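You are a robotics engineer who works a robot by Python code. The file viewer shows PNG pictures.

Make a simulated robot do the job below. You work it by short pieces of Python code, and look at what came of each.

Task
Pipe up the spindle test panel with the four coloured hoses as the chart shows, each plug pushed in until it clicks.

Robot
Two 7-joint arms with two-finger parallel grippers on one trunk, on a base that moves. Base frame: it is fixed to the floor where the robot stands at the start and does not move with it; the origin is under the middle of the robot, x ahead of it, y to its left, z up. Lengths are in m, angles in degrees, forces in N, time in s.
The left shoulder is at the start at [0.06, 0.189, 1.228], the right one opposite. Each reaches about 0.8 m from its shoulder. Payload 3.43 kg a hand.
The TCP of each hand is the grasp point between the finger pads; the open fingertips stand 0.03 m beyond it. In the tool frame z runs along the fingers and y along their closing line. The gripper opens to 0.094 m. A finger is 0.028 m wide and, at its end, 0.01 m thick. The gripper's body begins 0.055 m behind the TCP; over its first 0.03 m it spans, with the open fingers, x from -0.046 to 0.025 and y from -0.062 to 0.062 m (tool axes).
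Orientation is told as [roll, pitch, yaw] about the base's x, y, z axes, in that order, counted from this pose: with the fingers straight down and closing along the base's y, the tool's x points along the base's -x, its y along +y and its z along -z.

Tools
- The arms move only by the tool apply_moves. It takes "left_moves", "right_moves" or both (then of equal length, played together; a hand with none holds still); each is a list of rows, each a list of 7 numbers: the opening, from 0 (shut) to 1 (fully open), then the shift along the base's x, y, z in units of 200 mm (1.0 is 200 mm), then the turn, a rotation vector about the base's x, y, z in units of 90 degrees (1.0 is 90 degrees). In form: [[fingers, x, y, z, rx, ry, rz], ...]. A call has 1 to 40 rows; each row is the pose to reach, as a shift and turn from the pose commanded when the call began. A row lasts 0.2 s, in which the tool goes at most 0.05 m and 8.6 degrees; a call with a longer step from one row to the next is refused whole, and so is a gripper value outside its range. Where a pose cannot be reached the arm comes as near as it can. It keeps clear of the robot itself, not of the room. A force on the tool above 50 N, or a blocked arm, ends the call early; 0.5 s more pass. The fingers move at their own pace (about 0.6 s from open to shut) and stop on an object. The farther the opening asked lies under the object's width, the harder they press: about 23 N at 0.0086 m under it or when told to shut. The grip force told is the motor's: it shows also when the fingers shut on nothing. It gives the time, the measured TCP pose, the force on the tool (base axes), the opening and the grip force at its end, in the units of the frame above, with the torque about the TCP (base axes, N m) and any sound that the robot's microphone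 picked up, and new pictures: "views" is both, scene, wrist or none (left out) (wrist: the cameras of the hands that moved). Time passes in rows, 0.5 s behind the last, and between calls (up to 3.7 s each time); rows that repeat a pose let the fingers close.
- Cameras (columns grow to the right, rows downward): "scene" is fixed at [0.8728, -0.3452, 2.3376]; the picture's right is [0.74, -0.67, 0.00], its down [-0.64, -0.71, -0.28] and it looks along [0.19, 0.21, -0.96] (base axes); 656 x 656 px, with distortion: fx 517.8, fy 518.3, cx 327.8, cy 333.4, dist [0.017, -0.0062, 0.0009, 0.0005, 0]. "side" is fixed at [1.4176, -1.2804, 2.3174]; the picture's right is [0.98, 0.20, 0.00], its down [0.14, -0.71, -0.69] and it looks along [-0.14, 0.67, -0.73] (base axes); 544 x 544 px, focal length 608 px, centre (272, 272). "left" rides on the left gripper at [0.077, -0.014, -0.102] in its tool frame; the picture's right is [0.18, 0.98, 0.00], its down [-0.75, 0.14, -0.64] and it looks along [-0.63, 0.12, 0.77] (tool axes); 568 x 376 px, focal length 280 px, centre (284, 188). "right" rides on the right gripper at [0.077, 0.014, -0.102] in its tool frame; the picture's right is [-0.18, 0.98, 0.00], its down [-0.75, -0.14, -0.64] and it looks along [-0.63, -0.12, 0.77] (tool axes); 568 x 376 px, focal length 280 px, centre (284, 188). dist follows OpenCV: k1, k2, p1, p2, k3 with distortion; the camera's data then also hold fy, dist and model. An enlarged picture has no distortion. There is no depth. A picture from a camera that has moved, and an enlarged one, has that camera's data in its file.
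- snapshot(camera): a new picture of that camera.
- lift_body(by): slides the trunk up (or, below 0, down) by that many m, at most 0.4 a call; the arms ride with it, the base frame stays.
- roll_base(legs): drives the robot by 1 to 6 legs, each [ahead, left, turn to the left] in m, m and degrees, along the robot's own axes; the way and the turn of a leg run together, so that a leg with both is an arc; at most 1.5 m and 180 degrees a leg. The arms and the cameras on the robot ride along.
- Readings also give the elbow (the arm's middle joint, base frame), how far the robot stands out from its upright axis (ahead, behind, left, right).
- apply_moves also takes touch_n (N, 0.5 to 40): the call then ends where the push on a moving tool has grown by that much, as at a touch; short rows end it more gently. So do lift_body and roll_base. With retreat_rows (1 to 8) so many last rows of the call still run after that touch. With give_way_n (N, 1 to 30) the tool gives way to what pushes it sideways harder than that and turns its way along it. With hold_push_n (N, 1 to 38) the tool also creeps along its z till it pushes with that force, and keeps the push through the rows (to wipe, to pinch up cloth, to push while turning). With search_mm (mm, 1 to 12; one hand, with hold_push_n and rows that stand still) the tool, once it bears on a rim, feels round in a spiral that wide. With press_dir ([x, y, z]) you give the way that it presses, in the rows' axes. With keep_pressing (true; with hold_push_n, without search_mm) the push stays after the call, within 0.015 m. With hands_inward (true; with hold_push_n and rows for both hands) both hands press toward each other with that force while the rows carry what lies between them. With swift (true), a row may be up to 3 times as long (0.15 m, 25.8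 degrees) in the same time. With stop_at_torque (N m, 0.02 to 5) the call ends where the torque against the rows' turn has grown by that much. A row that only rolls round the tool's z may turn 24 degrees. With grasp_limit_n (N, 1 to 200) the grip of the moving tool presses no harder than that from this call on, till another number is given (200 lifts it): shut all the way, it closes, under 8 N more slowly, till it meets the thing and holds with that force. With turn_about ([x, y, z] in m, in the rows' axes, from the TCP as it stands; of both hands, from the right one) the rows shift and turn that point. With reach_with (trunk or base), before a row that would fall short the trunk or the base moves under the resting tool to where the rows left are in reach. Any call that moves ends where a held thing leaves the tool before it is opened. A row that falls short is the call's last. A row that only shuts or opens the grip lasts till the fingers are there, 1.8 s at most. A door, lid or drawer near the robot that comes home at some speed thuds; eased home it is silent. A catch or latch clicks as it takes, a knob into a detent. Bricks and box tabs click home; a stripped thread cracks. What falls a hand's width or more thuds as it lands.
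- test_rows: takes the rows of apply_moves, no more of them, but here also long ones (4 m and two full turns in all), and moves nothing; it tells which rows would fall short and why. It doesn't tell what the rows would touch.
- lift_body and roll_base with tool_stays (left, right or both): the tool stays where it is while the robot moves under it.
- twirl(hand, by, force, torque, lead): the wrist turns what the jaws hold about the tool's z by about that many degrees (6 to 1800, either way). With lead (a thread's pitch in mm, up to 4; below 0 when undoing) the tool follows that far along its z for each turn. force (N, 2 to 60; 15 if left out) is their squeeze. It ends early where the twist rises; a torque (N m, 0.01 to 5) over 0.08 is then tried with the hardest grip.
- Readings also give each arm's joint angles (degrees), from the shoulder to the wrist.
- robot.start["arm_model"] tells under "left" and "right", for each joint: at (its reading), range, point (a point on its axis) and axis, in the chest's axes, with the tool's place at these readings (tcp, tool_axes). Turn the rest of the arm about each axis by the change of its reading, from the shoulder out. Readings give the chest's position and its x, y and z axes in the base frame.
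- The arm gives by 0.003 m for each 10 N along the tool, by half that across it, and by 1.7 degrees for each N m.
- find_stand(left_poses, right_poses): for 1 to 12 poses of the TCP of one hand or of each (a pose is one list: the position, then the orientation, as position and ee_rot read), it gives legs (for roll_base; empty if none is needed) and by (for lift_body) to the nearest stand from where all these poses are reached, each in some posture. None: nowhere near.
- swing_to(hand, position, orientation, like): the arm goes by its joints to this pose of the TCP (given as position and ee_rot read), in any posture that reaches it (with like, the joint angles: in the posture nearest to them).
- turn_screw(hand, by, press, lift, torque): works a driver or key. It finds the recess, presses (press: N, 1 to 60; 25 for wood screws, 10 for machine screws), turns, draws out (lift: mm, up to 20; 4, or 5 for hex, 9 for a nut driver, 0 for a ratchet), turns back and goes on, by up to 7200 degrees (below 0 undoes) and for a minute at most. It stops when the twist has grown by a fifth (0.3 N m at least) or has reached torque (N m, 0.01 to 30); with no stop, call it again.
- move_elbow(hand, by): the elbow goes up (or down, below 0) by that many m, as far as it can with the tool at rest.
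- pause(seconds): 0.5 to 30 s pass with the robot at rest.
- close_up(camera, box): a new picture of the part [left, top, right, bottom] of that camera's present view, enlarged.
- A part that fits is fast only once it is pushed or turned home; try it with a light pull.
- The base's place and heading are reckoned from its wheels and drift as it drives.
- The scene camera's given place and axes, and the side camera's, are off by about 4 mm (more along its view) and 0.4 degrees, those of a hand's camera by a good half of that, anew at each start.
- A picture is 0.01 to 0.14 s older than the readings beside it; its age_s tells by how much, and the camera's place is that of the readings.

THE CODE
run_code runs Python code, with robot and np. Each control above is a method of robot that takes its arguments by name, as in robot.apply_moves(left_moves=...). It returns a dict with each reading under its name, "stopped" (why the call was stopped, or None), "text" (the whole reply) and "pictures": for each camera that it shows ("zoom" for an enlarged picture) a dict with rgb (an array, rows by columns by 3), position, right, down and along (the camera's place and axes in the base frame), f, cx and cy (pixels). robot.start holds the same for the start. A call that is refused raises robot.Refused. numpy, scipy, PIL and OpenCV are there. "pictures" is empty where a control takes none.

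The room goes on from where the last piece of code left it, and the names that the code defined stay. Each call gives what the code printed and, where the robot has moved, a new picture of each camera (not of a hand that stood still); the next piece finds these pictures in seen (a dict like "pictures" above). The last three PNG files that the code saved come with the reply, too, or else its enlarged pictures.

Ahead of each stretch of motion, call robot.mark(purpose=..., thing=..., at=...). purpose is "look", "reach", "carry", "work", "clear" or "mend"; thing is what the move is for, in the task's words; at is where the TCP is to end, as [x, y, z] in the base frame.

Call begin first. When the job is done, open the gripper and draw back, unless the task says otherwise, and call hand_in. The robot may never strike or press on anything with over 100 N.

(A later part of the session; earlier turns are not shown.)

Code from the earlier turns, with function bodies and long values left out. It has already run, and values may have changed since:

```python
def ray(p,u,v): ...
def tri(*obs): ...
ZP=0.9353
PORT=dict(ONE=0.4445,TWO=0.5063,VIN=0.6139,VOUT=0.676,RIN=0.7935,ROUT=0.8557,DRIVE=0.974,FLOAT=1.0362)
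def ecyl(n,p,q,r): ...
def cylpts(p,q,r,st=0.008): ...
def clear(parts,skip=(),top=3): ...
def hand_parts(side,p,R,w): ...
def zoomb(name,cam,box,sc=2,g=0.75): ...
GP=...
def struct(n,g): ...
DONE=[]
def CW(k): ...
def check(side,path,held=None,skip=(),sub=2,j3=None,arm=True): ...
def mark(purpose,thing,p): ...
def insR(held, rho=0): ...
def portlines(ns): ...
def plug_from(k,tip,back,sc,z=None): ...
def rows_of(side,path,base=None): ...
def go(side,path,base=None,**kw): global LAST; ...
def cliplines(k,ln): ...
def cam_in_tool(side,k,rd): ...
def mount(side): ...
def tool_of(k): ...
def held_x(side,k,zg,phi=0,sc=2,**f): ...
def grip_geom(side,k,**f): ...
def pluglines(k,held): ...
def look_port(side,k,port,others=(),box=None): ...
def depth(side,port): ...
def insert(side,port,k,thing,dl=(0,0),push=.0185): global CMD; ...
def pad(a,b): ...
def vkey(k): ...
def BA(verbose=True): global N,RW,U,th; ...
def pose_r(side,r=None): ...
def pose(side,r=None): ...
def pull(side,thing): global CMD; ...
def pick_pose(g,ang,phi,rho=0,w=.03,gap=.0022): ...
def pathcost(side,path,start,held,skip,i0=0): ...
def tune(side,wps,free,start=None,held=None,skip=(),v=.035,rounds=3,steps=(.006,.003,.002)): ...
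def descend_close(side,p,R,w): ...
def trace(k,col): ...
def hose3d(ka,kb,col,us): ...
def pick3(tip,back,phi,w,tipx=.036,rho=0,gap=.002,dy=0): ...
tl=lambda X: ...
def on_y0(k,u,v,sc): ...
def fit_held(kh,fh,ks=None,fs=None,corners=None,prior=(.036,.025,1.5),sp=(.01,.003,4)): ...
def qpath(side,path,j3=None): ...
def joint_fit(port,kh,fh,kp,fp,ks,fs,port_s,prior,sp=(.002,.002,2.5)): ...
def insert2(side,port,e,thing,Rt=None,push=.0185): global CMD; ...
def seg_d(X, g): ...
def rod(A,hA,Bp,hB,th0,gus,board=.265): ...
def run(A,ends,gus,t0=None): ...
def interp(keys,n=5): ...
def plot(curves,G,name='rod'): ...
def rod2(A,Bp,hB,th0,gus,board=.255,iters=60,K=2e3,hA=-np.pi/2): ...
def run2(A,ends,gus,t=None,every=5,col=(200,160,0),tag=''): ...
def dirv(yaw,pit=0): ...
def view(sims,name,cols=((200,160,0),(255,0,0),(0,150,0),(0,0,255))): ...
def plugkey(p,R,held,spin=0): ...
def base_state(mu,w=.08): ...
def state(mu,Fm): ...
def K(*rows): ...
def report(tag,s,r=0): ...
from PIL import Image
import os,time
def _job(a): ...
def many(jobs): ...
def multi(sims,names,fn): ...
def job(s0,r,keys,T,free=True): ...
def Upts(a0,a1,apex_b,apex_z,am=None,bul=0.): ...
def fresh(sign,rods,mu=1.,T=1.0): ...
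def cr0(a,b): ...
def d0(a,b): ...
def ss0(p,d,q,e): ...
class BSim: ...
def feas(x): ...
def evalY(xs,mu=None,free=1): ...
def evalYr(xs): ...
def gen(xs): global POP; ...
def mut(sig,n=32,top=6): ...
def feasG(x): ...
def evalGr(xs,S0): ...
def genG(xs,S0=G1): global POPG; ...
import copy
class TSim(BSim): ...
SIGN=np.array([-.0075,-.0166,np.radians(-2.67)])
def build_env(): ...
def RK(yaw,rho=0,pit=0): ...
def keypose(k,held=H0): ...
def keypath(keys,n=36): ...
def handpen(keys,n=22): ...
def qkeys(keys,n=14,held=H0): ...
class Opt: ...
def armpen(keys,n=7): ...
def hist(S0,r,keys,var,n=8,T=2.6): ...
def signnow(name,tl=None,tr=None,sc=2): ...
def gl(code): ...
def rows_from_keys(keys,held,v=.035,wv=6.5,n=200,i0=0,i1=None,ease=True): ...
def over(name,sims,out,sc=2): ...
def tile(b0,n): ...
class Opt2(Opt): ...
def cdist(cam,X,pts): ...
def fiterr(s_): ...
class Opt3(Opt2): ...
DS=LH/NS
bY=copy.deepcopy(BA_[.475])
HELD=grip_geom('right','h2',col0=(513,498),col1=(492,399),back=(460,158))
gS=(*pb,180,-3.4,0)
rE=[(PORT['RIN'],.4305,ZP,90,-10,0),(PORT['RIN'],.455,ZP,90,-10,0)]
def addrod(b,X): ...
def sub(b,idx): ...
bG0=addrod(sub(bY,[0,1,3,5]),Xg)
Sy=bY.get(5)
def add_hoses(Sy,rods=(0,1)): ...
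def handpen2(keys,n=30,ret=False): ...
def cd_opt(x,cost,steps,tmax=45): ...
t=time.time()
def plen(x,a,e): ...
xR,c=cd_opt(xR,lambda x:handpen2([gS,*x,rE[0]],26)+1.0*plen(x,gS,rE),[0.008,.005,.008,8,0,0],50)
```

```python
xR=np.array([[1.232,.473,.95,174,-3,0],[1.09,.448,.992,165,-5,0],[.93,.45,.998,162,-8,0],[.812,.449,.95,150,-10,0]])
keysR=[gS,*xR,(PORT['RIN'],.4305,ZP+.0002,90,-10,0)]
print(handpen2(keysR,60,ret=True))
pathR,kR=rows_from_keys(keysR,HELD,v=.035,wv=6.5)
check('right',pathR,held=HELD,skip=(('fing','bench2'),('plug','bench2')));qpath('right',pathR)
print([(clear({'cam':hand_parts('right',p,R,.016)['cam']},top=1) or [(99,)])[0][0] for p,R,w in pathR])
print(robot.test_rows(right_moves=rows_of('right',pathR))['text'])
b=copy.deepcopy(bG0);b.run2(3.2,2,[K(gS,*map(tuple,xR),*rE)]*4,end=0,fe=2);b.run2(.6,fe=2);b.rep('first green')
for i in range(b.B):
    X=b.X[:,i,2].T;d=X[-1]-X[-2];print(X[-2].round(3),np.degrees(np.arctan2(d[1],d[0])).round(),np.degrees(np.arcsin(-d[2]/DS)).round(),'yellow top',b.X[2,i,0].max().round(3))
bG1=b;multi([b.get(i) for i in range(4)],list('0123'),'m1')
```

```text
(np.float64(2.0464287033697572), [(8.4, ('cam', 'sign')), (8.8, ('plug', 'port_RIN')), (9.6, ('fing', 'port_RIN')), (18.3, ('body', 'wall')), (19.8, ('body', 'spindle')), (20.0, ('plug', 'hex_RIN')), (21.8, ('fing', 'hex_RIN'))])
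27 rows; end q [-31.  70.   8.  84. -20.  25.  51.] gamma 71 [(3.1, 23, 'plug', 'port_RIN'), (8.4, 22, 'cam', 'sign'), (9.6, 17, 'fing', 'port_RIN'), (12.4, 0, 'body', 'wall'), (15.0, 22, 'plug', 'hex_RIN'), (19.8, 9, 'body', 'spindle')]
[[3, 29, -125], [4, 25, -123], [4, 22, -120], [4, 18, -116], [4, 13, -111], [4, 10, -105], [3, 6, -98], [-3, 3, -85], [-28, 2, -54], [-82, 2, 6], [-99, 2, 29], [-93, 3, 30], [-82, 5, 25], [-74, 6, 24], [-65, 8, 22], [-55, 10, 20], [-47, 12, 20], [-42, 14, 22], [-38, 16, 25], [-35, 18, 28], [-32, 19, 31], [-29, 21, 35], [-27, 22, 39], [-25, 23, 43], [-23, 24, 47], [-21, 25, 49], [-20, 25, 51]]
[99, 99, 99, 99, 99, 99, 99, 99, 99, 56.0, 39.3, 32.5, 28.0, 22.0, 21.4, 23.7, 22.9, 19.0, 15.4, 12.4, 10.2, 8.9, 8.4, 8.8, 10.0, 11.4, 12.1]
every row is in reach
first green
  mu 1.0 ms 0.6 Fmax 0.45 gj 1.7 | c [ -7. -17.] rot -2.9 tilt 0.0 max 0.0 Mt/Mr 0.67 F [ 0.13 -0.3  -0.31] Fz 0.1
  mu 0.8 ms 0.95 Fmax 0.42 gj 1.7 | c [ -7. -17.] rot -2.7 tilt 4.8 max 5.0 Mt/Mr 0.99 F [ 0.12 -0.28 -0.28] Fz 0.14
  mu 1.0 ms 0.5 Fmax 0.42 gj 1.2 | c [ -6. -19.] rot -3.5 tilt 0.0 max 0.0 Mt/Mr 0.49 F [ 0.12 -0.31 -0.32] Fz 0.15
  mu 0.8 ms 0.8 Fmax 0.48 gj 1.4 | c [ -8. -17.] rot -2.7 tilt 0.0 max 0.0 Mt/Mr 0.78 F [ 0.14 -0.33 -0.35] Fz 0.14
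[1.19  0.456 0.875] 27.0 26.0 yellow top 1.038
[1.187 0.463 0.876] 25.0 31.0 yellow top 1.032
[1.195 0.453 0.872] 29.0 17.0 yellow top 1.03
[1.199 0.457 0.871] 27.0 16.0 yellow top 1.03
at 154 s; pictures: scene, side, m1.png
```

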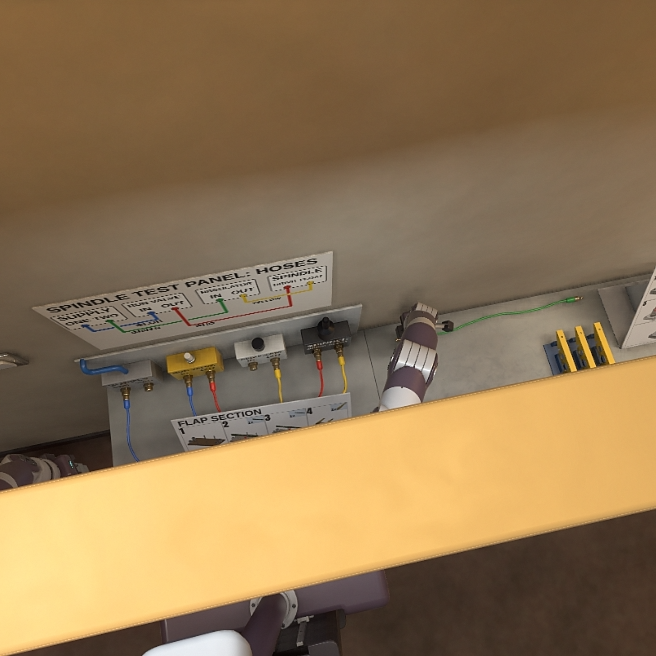

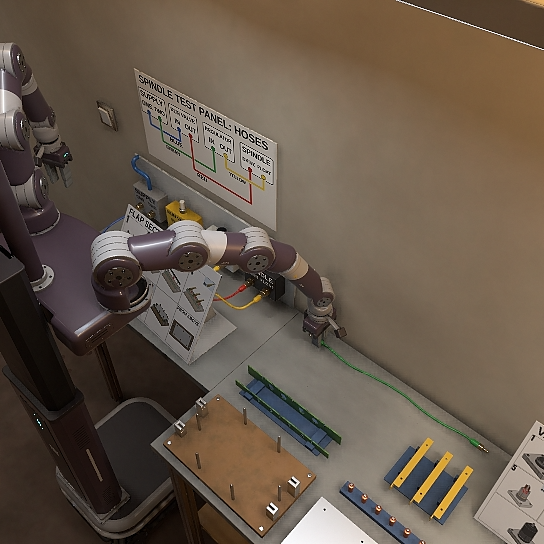

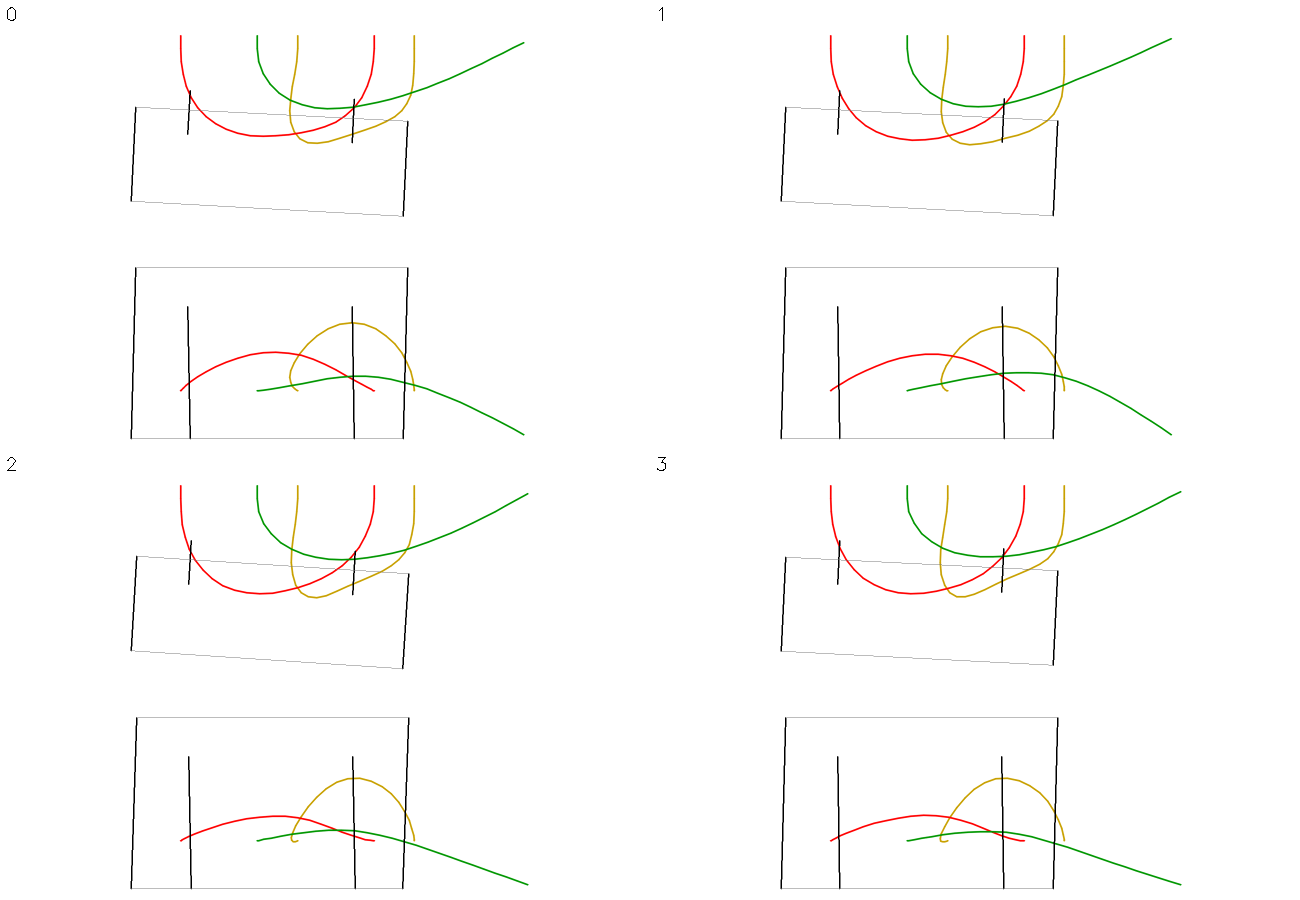

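```python
xR=np.array([[1.225,.473,.96,173,-1,0],[1.08,.452,1.035,155,1,0],[.92,.452,1.045,130,-1,0],[.822,.45,1.0,106,-6,0],[.799,.438,.955,94,-9,0]])
eR=(PORT['RIN'],.4305,ZP+.0002,90,-10,0)
xR,c=cd_opt(xR,lambda x:handpen2([gS,*x,eR],34)+3*plen(x,gS,rE),[0,.004,.006,0,0,0],35);print(xR.round(3).tolist(),c,handpen2([gS,*xR,eR],70,ret=True))
keysR=[gS,*xR,eR];pathR,kR=rows_from_keys(keysR,HELD,v=.032,wv=6.5)
check('right',pathR,held=HELD,skip=(('fing','bench2'),('plug','bench2')));qpath('right',pathR)
b=copy.deepcopy(bG0);b.run2(3.2,2,[K(gS,*map(tuple,xR),*rE)]*4,end=0,fe=2);b.run2(.6,fe=2);b.rep('first green')
for i in range(b.B):
    X=b.X[:,i,2].T;d=X[-1]-X[-2];print(X[-2].round(3),np.degrees(np.arctan2(d[1],d[0])).round(),np.degrees(np.arcsin(-d[2]/DS)).round(),'yellow top',b.X[2,i,0].max().round(3))
bG1=b
```

```text
[[1.225, 0.473, 0.96, 173.0, -1.0, 0.0], [1.08, 0.452, 1.035, 155.0, 1.0, 0.0], [0.92, 0.44, 1.045, 130.0, -1.0, 0.0], [0.822, 0.454, 1.0, 106.0, -6.0, 0.0], [0.799, 0.448, 0.955, 94.0, -9.0, 0.0]] 4.863102022084135 (np.float64(5.413851328327534), [(4.9, ('cam', 'sign')), (4.9, ('plug', 'port_RIN')), (5.8, ('plug', 'blk_reg')), (10.0, ('plug', 'hex_RIN')), (13.9, ('fing', 'port_RIN')), (14.8, ('plug', 'knob')), (15.2, ('body', 'shaft'))])
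22 rows; end q [-31.  70.   8.  84. -20.  25.  51.] gamma 71 [(0.2, 20, 'plug', 'port_RIN'), (5.7, 18, 'cam', 'sign'), (6.2, 17, 'plug', 'blk_reg'), (7.0, 20, 'plug', 'hex_RIN'), (12.0, 0, 'body', 'wall'), (15.1, 17, 'plug', 'knob'), (15.4, 19, 'fing', 'port_RIN'), (16.0, 11, 'body', 'shaft')]
[[3, 30, -125], [3, 27, -122], [2, 25, -119], [1, 23, -114], [0, 22, -108], [0, 22, -102], [0, 21, -95], [0, 21, -88], [0, 20, -80], [1, 19, -72], [1, 17, -63], [1, 16, -53], [-1, 16, -42], [-3, 16, -30], [-5, 17, -16], [-9, 19, -2], [-12, 21, 11], [-15, 23, 22], [-17, 25, 32], [-18, 26, 42], [-20, 26, 48], [-20, 25, 51]]
first green
  mu 1.0 ms 0.6 Fmax 0.45 gj 1.7 | c [ -7. -17.] rot -3.1 tilt 0.0 max 0.0 Mt/Mr 0.76 F [ 0.11 -0.33 -0.34] Fz 0.08
  mu 0.8 ms 0.95 Fmax 0.42 gj 1.7 | c [ -7. -17.] rot -2.8 tilt 2.3 max 2.4 Mt/Mr 0.96 F [ 0.13 -0.29 -0.3 ] Fz 0.14
  mu 1.0 ms 0.5 Fmax 0.42 gj 1.2 | c [ -8. -17.] rot -2.7 tilt 0.0 max 0.0 Mt/Mr 0.05 F [ 0.28 -0.2  -0.21] Fz 0.23
  mu 0.8 ms 0.8 Fmax 0.48 gj 1.4 | c [ -8. -17.] rot -2.7 tilt 0.0 max 0.0 Mt/Mr 0.36 F [ 0.22 -0.26 -0.3 ] Fz 0.21
[1.195 0.421 0.874] 23.0 23.0 yellow top 1.033
[1.205 0.426 0.874] 19.0 22.0 yellow top 1.033
[1.223 0.429 0.875] 4.0 27.0 yellow top 1.032
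[1.213 0.424 0.87 ] 17.0 13.0 yellow top 1.03
at 154 s; pictures: none, as the robot has not moved
```

```python
xR=np.array([[1.225,.473,.96,174,-1,0],[1.08,.45,1.025,163,2,0],[.92,.448,1.03,152,1,0],[.828,.45,.985,142,-2,0],[.803,.443,.948,122,-6,0]])
def cst(x):return handpen2([gS,*xR[:2],*x,eR],36)+2*plen(np.r_[xR[:2],x],gS,rE)
x_,c=cd_opt(xR[2:].copy(),cst,[0.005,.004,.006,6,0,0],42);xR=np.r_[xR[:2],x_];print(xR.round(3).tolist(),c,handpen2([gS,*xR,eR],70,ret=True))
keysR=[gS,*xR,eR];pathR,kR=rows_from_keys(keysR,HELD,v=.032,wv=6.5)
check('right',pathR,held=HELD,skip=(('fing','bench2'),('plug','bench2')));qpath('right',pathR)
print([(clear({'cam':hand_parts('right',p,R,.016)['cam']},top=1) or [(99,)])[0][0] for p,R,w in pathR])
```

```text
[[1.225, 0.473, 0.96, 174.0, -1.0, 0.0], [1.08, 0.45, 1.025, 163.0, 2.0, 0.0], [0.92, 0.448, 1.03, 152.0, 1.0, 0.0], [0.828, 0.448, 0.985, 148.0, -2.0, 0.0], [0.798, 0.443, 0.929, 147.2, -6.0, 0.0]] 2.2110326552745616 (np.float64(1.3245519766713518), [(9.3, ('cam', 'sign')), (10.2, ('plug', 'port_RIN')), (12.9, ('fing', 'port_RIN')), (13.5, ('body', 'shaft')), (16.5, ('body', 'wall')), (16.8, ('body', 'blk_reg')), (22.5, ('plug', 'hex_RIN'))])
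30 rows; end q [-31.  70.   8.  84. -20.  25.  51.] gamma 71 [(5.2, 26, 'plug', 'port_RIN'), (9.1, 26, 'cam', 'sign'), (11.9, 0, 'body', 'wall'), (13.3, 10, 'body', 'shaft'), (13.6, 19, 'fing', 'port_RIN'), (17.5, 26, 'plug', 'hex_RIN'), (17.7, 19, 'body', 'blk_reg')]
[[3, 30, -125], [3, 27, -122], [2, 25, -119], [1, 23, -115], [0, 22, -110], [0, 22, -104], [-1, 21, -99], [0, 20, -93], [0, 20, -88], [1, 19, -82], [2, 18, -75], [2, 17, -69], [2, 17, -62], [2, 18, -56], [1, 18, -49], [0, 17, -41], [-3, 16, -34], [-8, 15, -25], [-14, 14, -16], [-28, 12, 2], [-31, 13, 11], [-31, 15, 18], [-30, 16, 24], [-29, 18, 29], [-28, 19, 33], [-26, 21, 38], [-24, 22, 42], [-22, 24, 46], [-21, 25, 49], [-20, 25, 51]]
[61.6, 99, 99, 99, 99, 99, 99, 99, 99, 99, 99, 99, 99, 99, 50.0, 40.9, 29.3, 19.6, 27.6, 30.8, 23.9, 18.9, 15.2, 12.2, 10.2, 9.2, 9.2, 10.2, 11.4, 12.1]
at 154 s; pictures: none, as the robot has not moved
```

```python
xR=np.array([[1.225,.473,.96,174,-1,0],[1.08,.447,1.022,163,2,0],[.92,.447,1.025,153,1,0],[.828,.448,.983,145,-2,0],[.80,.443,.942,133,-6,0]])
keysR=[gS,*xR,eR];pen,w_=handpen2(keysR,80,ret=True);print(pen,w_)
pathR,kR=rows_from_keys(keysR,HELD,v=.032,wv=6.)
check('right',pathR,held=HELD,skip=(('fing','bench2'),('plug','bench2')));qpath('right',pathR)
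tx=robot.test_rows(right_moves=rows_of('right',pathR))['text'];print(tx)
if w_[0][0]>7.5 and 'every row' in tx:
    mark('carry','green hose plug to REGULATOR IN',pathR[-1][0])
    r=go('right',pathR)
    zoomb('sg1','scene',[160,340,380,460],sc=2);zoomb('h6','right',[190,100,390,232],sc=2,g=.55)
    look_port('right','h5','RIN',('ROUT',),box=[100,90,400,288])
    Image.open('sg1.png').save('sg1b.png');Image.open('h6.png').save('h6b.png')
```

```text
2.1914994112274107 [(8.7, ('plug', 'port_RIN')), (9.1, ('cam', 'sign')), (11.2, ('fing', 'port_RIN')), (15.3, ('body', 'wall')), (15.4, ('body', 'shaft')), (21.0, ('plug', 'hex_RIN')), (21.9, ('body', 'knob'))]
28 rows; end q [-31.  70.   8.  84. -20.  25.  51.] gamma 71 [(3.8, 23, 'plug', 'port_RIN'), (9.1, 23, 'cam', 'sign'), (11.2, 18, 'fing', 'port_RIN'), (11.9, 0, 'body', 'wall'), (15.9, 23, 'plug', 'hex_RIN'), (16.4, 10, 'body', 'shaft')]
[[3, 30, -125], [3, 27, -122], [2, 25, -119], [1, 23, -115], [0, 22, -109], [0, 21, -104], [-1, 20, -98], [0, 20, -93], [0, 19, -87], [1, 18, -81], [2, 17, -75], [2, 17, -69], [2, 17, -62], [2, 17, -55], [1, 17, -48], [-1, 17, -39], [-4, 16, -29], [-11, 15, -15], [-19, 15, 1], [-24, 16, 12], [-25, 17, 20], [-25, 18, 26], [-25, 20, 32], [-24, 21, 37], [-23, 22, 42], [-22, 24, 46], [-21, 25, 49], [-20, 25, 51]]
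every row is in reach
t 160.6 stopped None chest [0.7888 0.0218 1.3527]
right [0.7896 0.4481 0.96  ] x [-0.003 -1.     0.002] z [ 0.18  -0.002 -0.984] F [0.5 0.5 0.3] T [-0.03 -0.03 -0.01] open 0.0141 21.7 q [-31.5, 61.6, 25.0, 72.5, -19.2, 27.7, 49.3]
  > right joints allow a turn about the tool's z of: [120.0, -220.0]
tip-port [-0.0007 -0.0063 -0.    ] axis [ 0.0031  1.     -0.0019] {'RIN': array([718., 446.]), 'ROUT': array([387., 449.])}
at 161 s; pictures: scene, right, side, o1.png, sg1b.png, h6b.png
```

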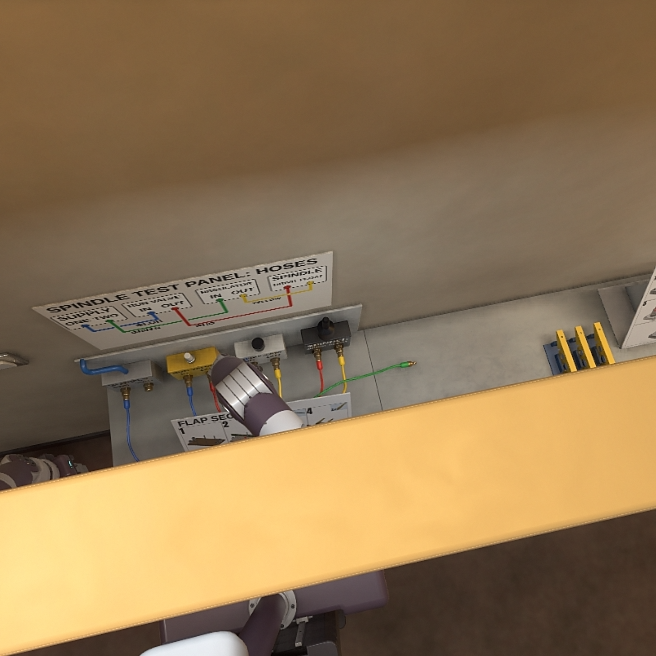

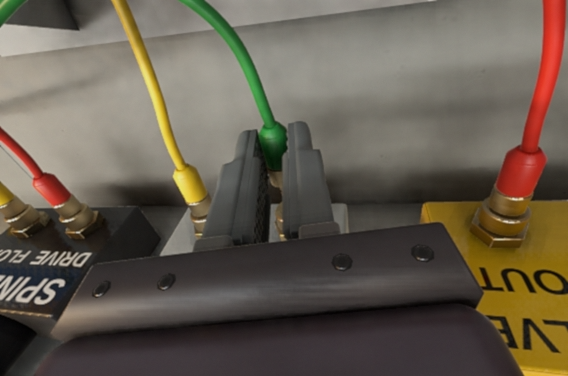

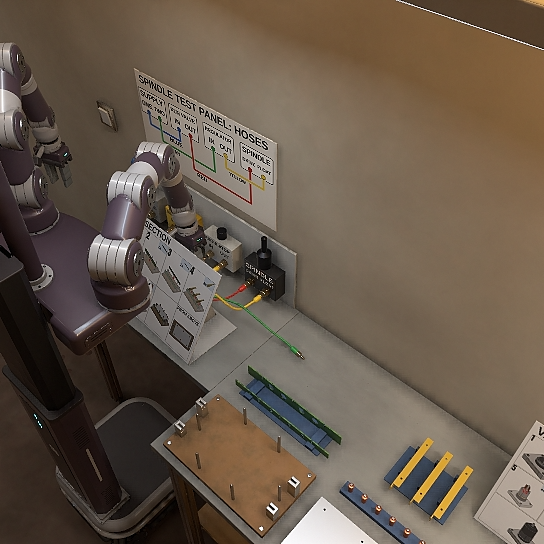

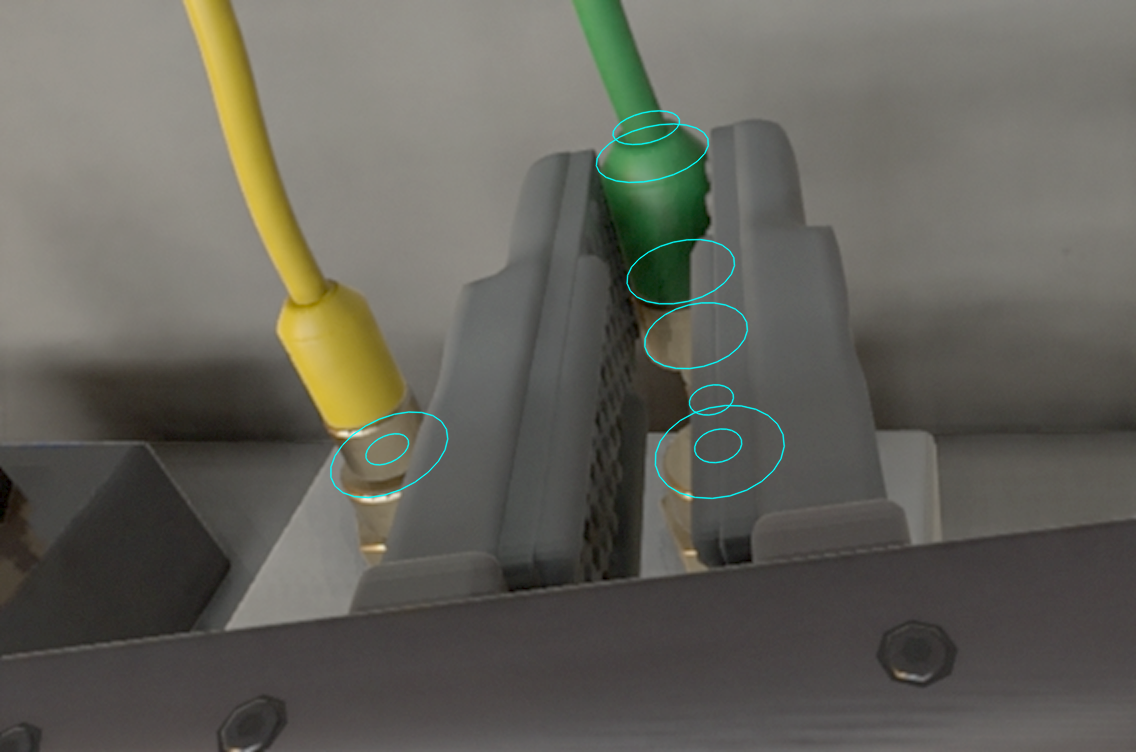

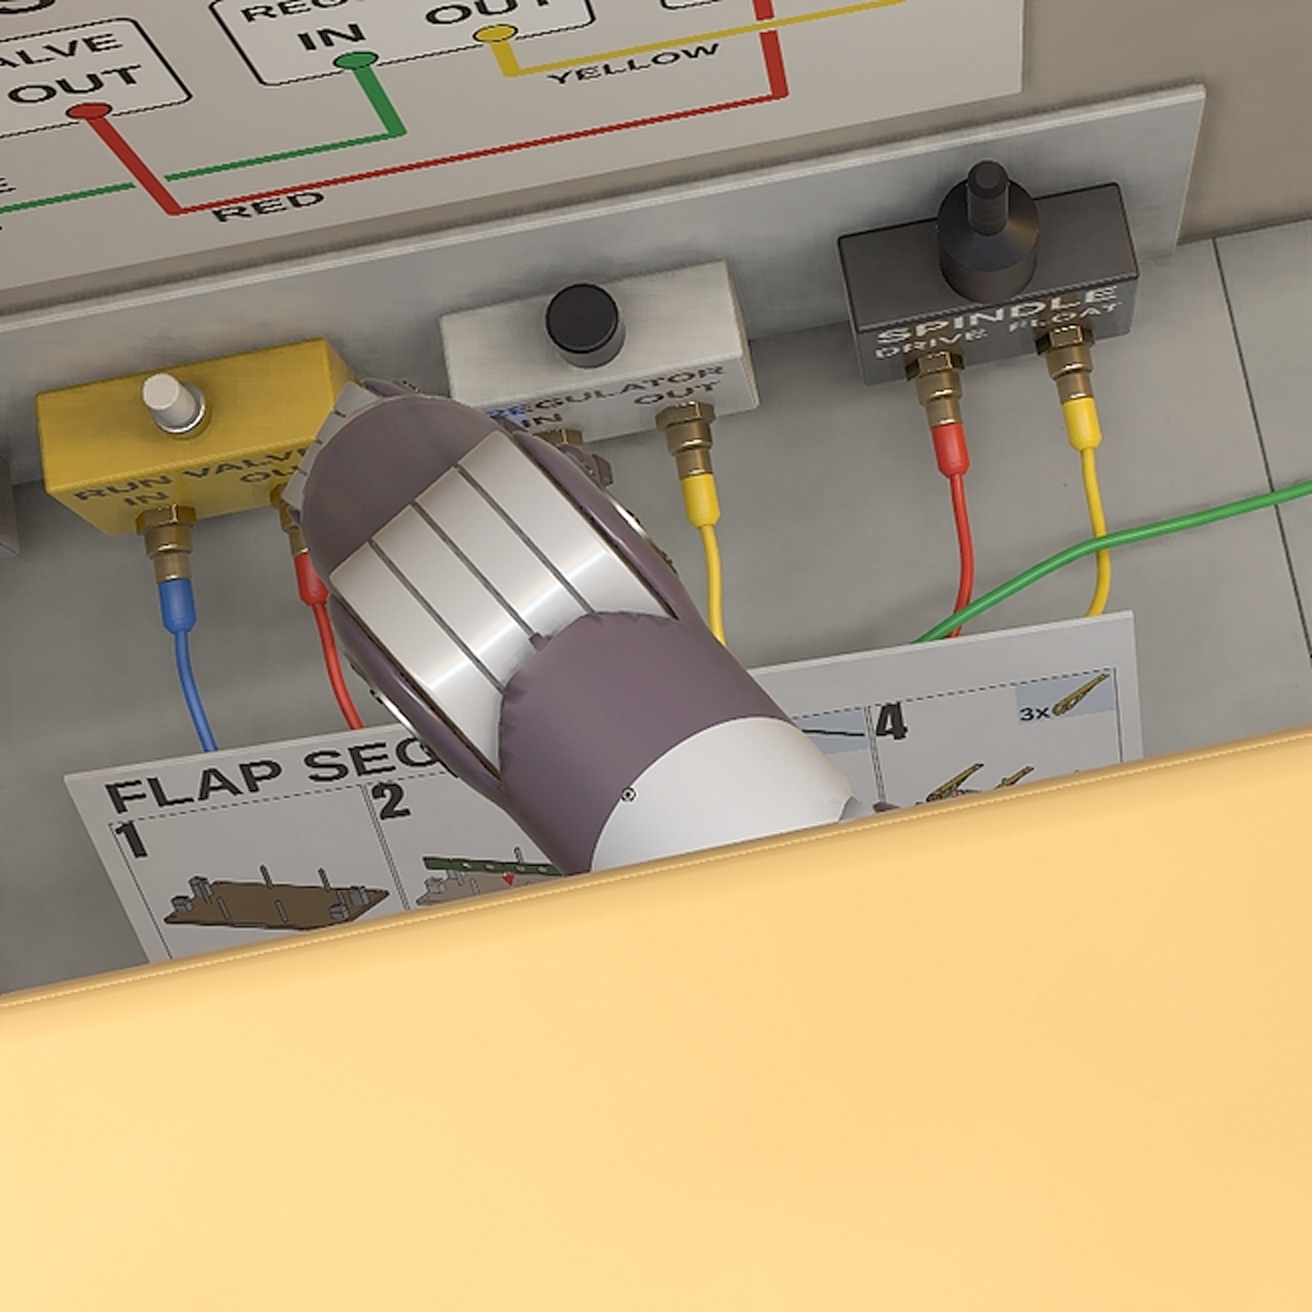

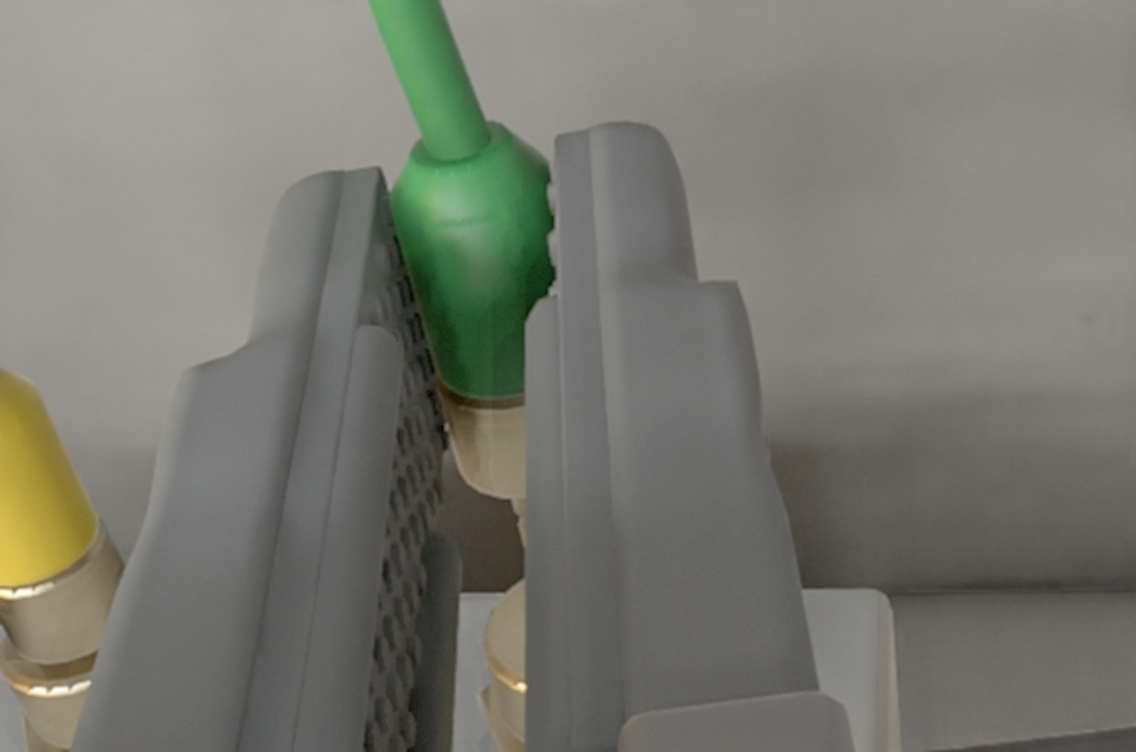

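```python
def insert3(side,port,k,thing,dl=(0,0),total=.030):
    global CMD
    Pk,Rk=tool_of(k);e=Pk+Rk@HELD[0]-struct(port,GP);P0,Rc=pose(side);lat=np.array([-e[0]+dl[0],0,-e[2]+dl[1]])
    ds=[d for d in(-.003,.001,.005,.008,.0105) if d>e[1]+.0005]
    mark('work',thing,P0+lat+[0,.0175-e[1],0])
    r=go(side,[(P0+lat+[0,d-e[1],0],Rc,0) for d in ds],touch_n=7);d=depth(side,port);print('depth',d)
    if d[1]<.006: print('NOT IN THE BORE');return r
    P0,Rc=pose(side);push=total-(d[1] if r['stopped'] else .0105);n=int(np.ceil(push/.0022))
    r=go(side,[(P0+[0,push*(i+1)/n,0],Rc,0) for i in range(n)],touch_n=25);print('depth',depth(side,port))
    CMD=(P0+[0,push,0],Rc);return r
r=insert3('right','RIN','h5','green hose plug into REGULATOR IN',dl=(-.0003,.0003))
zoomb('h6','right',[190,100,390,232],sc=2,g=.55)
```

```text
t 162.2 stopped None chest [0.7886 0.0218 1.3528]
right [0.7912 0.4611 0.9614] x [-0.002 -1.     0.005] z [ 0.18  -0.005 -0.984] F [ 0.  -4.2 -0.5] T [-0.08  0.01  0.02] open 0.0141 21.5 q [-30.3, 63.8, 23.0, 69.7, -17.7, 30.2, 46.3]
  > right joints allow a turn about the tool's z of: [130.0, -220.0]
depth [0.0006 0.006  0.0013]
t 164.5 stopped None chest [0.7879 0.0185 1.3524]
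right [0.7909 0.4742 0.9601] x [-0.002 -1.     0.022] z [ 0.18  -0.022 -0.983] F [ -2.6 -16.1   2.3] T [-0.44  0.01 -0.03] open 0.0142 21.3 q [-29.1, 66.9, 20.4, 66.1, -15.0, 33.8, 42.1]
  > right joints allow a turn about the tool's z of: [130.0, -210.0]
  > heard: snap
depth [ 0.0003  0.0187 -0.0007]
at 165 s; pictures: scene, right, side, h6.png
```

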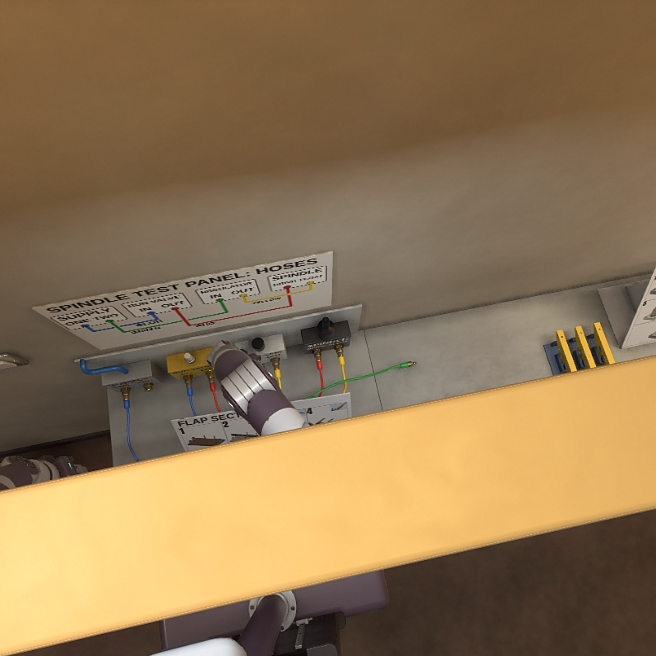

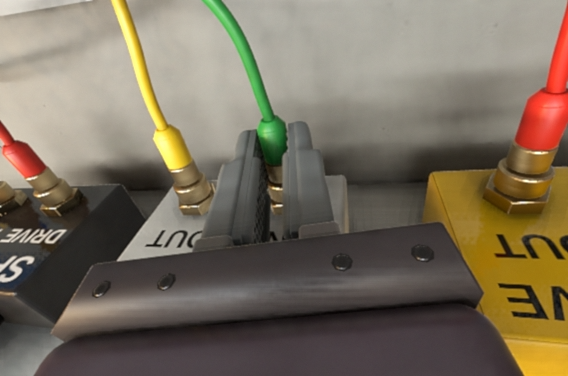

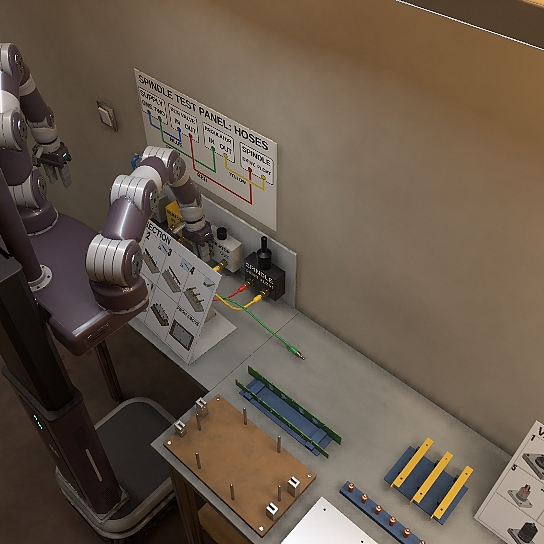

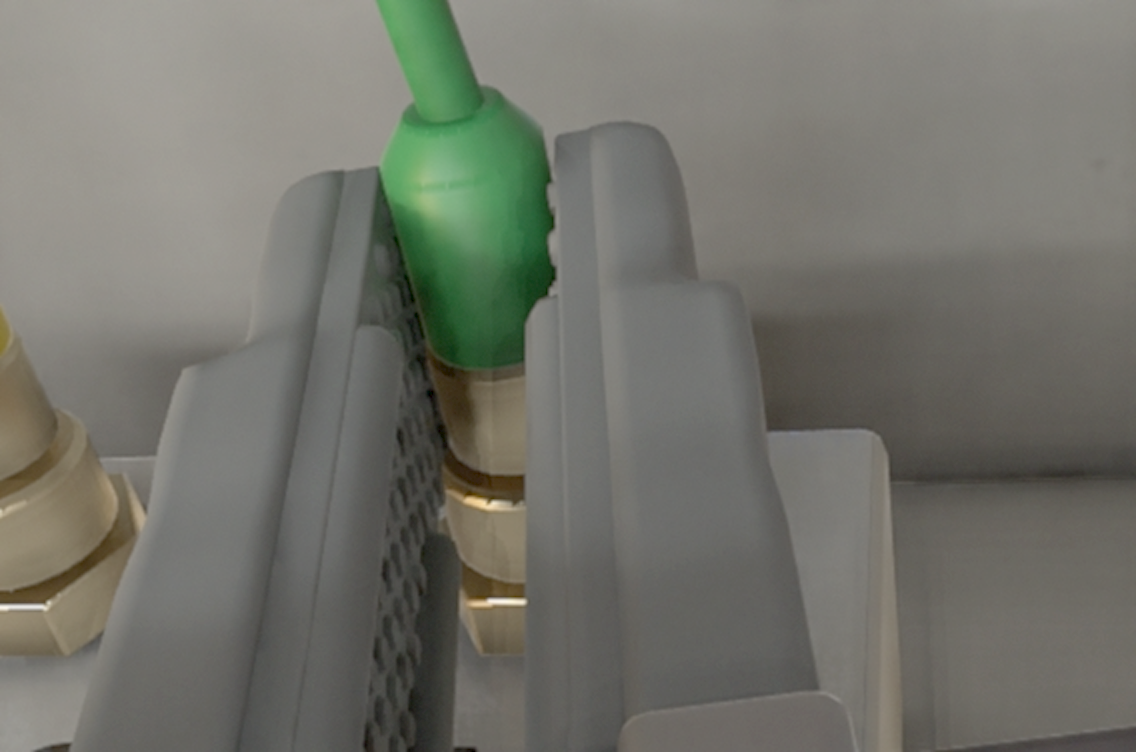

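```python
r=pull('right','green hose plug in REGULATOR IN (light pull check)')
DONE.append('RIN');build_env()
zoomb('y1','scene',[380,340,430,390],sc=1.5);zoomb('y2','side',[272,327,322,377],sc=1.5);zoomb('sd1','side',[150,190,350,390],sc=2)
```

```text
t 165.9 stopped None chest [0.7886 0.0248 1.3519]
right [0.7904 0.4746 0.9603] x [-0.001 -1.    -0.004] z [ 0.177  0.003 -0.984] F [ 4.   9.3 -2.2] T [ 0.13 -0.1  -0.04] open 0.0141 20.5 q [-29.8, 64.8, 22.2, 68.1, -17.8, 30.8, 45.7]
  > left_mean force: [0.17, 0.18, 0.05]
  > right_mean force: [7.57, 5.51, -1.5]
  > right joints allow a turn about the tool's z of: [130.0, -220.0]
moved [-0.0005  0.0003  0.0002] mean F [ 3.7  8.6 -1.5]
at 166 s; pictures: scene, side, y1.png, y2.png, sd1.png
```

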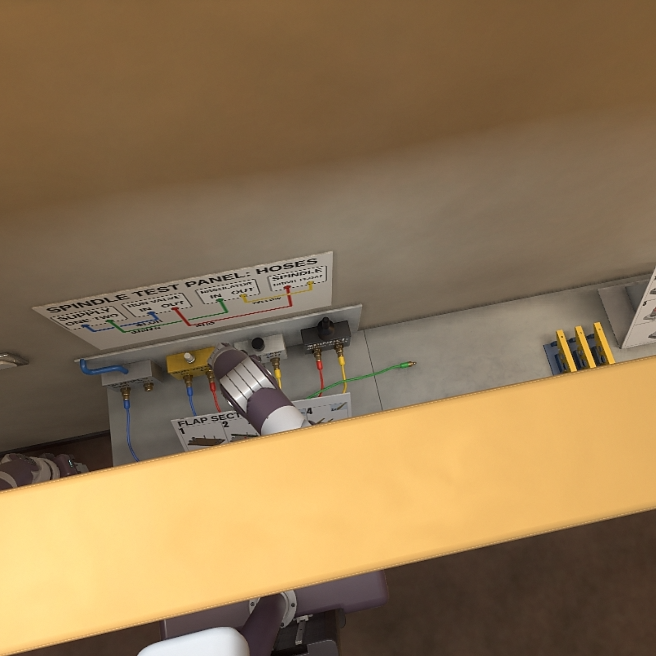

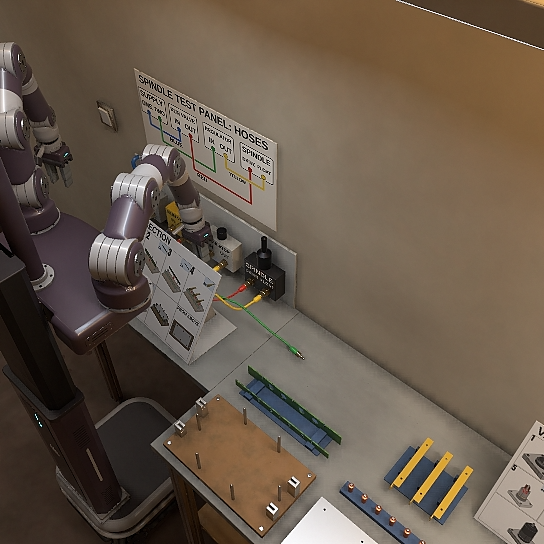

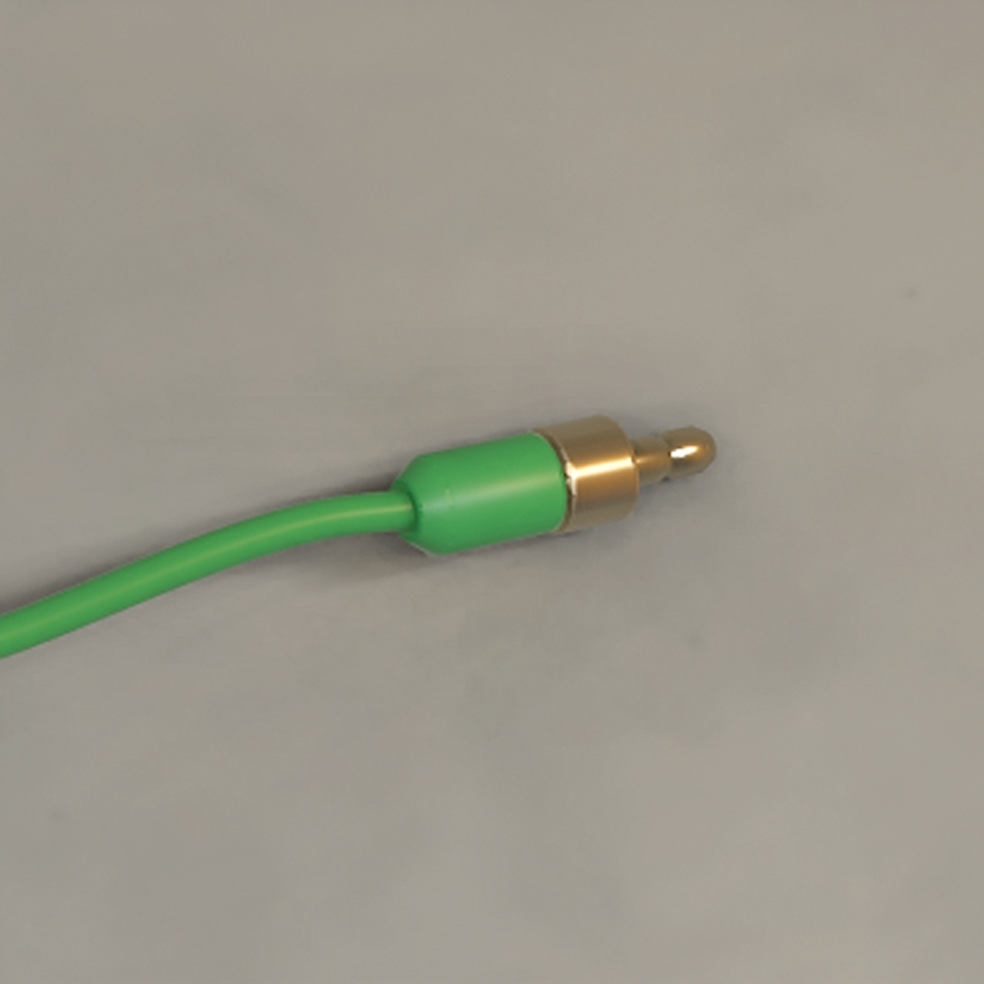

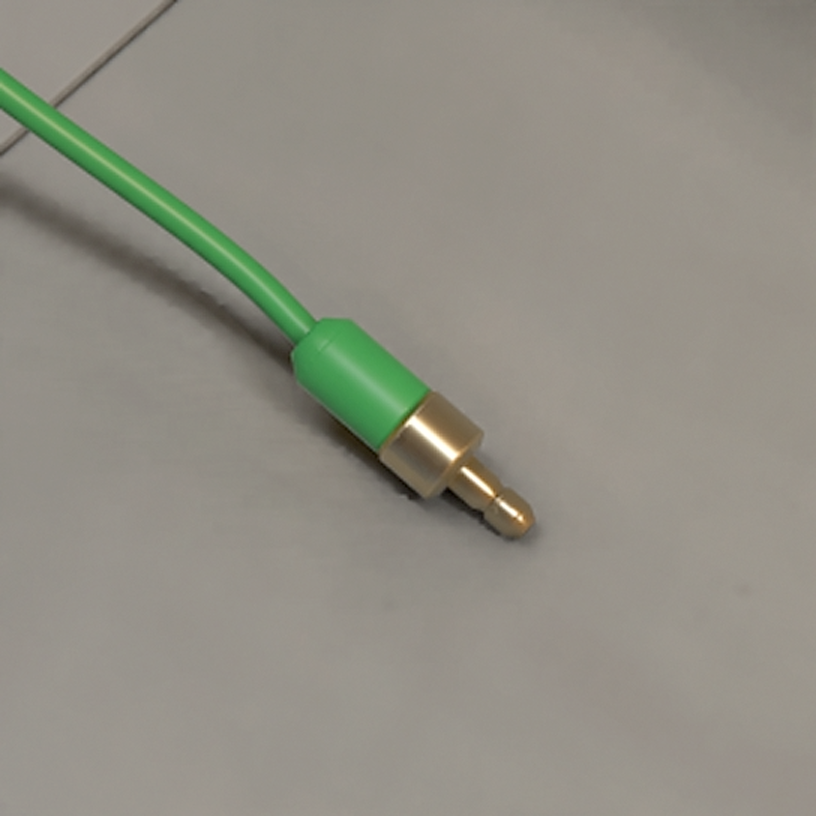

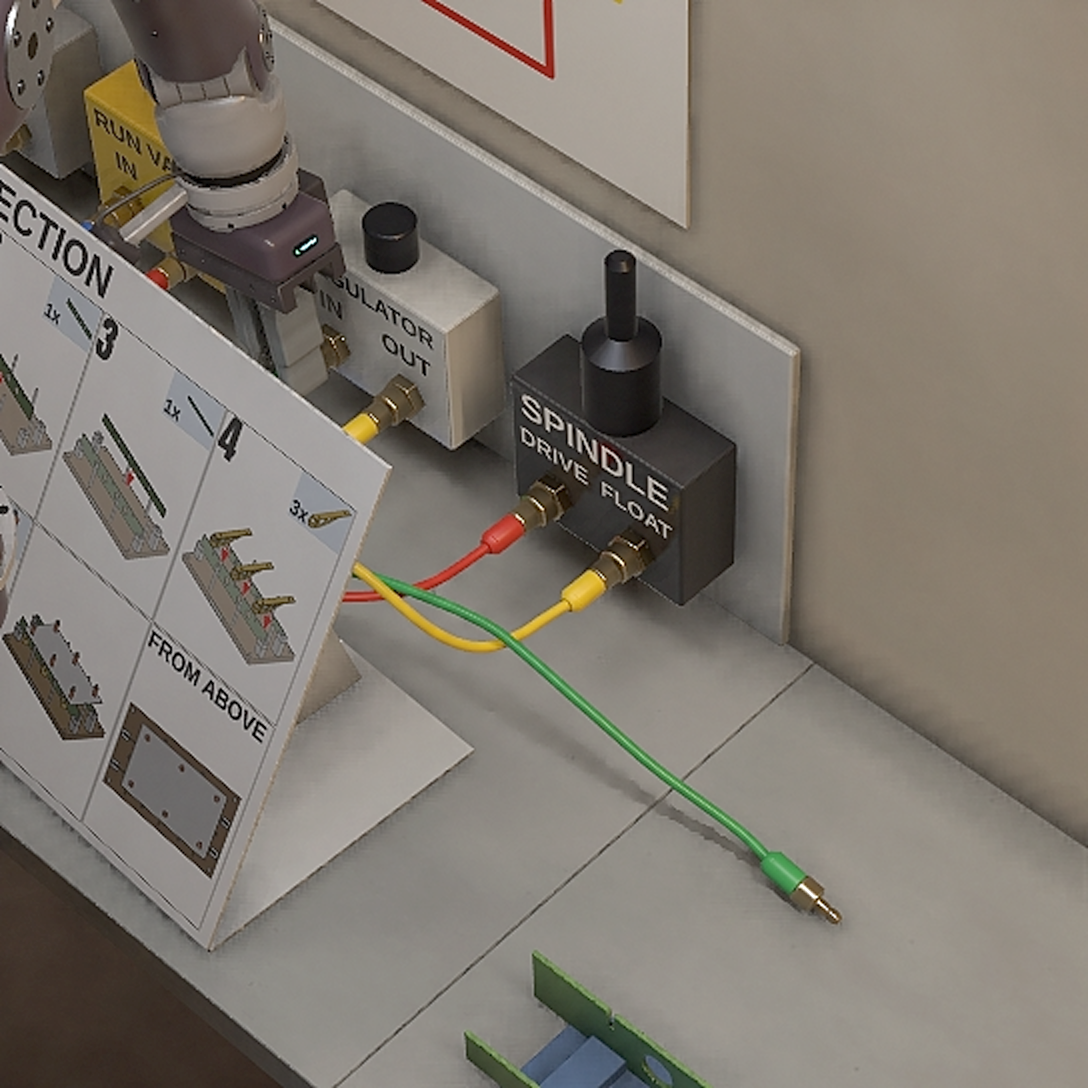

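```python
def tri2(a,b_):return tri([(CW('y1'),a[0]/1.5,a[1]/1.5),(CW('y2'),b_[0]/1.5,b_[1]/1.5)])
def tri_(obs):
    A=np.zeros((3,3));y=np.zeros(3)
    for cam,u,v in obs:o_,d_=ray(cam,u,v);d_=d_/np.linalg.norm(d_);M=np.eye(3)-np.outer(d_,d_);A+=M;y+=M@o_
    return np.linalg.solve(A,y)
tipR=tri_([(CW('y1'),712/1.5,447/1.5),(CW('y2'),528/1.5,526/1.5)]);backR=tri_([(CW('y1'),400/1.5,512/1.5),(CW('y2'),305/1.5,338/1.5)]);print(tipR,backR,np.linalg.norm(tipR-backR))
pick3(tipR,backR,0,.03)
b=copy.deepcopy(bG0);b.run2(3.2,2,[K(gS,*map(tuple,xR),*rE)]*4,end=0,fe=2,Wp=.2);b.run2(.4,fe=2,Wp=.2)
d=(tipR-backR)/np.linalg.norm(tipR-backR);yawR=np.degrees(np.arctan2(d[1],d[0]));pitR=np.degrees(np.arcsin(-d[2]));g0=(*backR,yawR,0,pitR)
ks=[]
for i in range(4):
    X=b.X[:,i,2].T;dd=(X[-1]-X[-2])/DS;print(X[-2].round(3),dd.round(2));ks.append([(X[-2].copy(),dd,0),K(g0)[0]])
b.free[:]=0;b.sign[:]=SIGN[:,None];b.tilt[:]=0;b.run2(.5,2,ks);b.Th[:,2]=0;b.run2(.4);b.free[:]=1;b.tmax[:]=0;b.rep('now');bG1=b
over('sd1',[b.get(i) for i in range(4)],'sd1o')
```

```text
[1.2537 0.4336 0.8617] [1.2036 0.4306 0.875 ] 0.05186416817281382
dir 3.4 pitch 14.9 zg 0.0229 tcp [1.2252 0.4319 0.8929]
[1.203 0.447 0.874] [ 0.86  0.31 -0.41]
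[1.197 0.449 0.878] [ 0.8   0.26 -0.54]
[1.205 0.454 0.871] [ 0.87  0.42 -0.24]
[1.197 0.457 0.877] [ 0.84  0.3  -0.46]
now
  mu 1.0 ms 0.6 Fmax 0.45 gj 1.7 | c [ -8. -17.] rot -2.7 tilt 0.0 max 0.0 Mt/Mr 0.68 F [ 0.12 -0.31 -0.32] Fz 0.1
  mu 0.8 ms 0.95 Fmax 0.42 gj 1.7 | c [ -8. -17.] rot -2.7 tilt 0.0 max 0.0 Mt/Mr -0.13 F [ 0.05 -0.09 -0.11] Fz 0.07
  mu 1.0 ms 0.5 Fmax 0.42 gj 1.2 | c [ -8. -17.] rot -2.7 tilt 0.0 max 0.0 Mt/Mr 0.69 F [ 0.12 -0.36 -0.36] Fz 0.11
  mu 0.8 ms 0.8 Fmax 0.48 gj 1.4 | c [ -8. -17.] rot -2.7 tilt 0.0 max 0.0 Mt/Mr 0.9 F [ 0.11 -0.35 -0.36] Fz 0.13
at 166 s; pictures: sd1o.png
```

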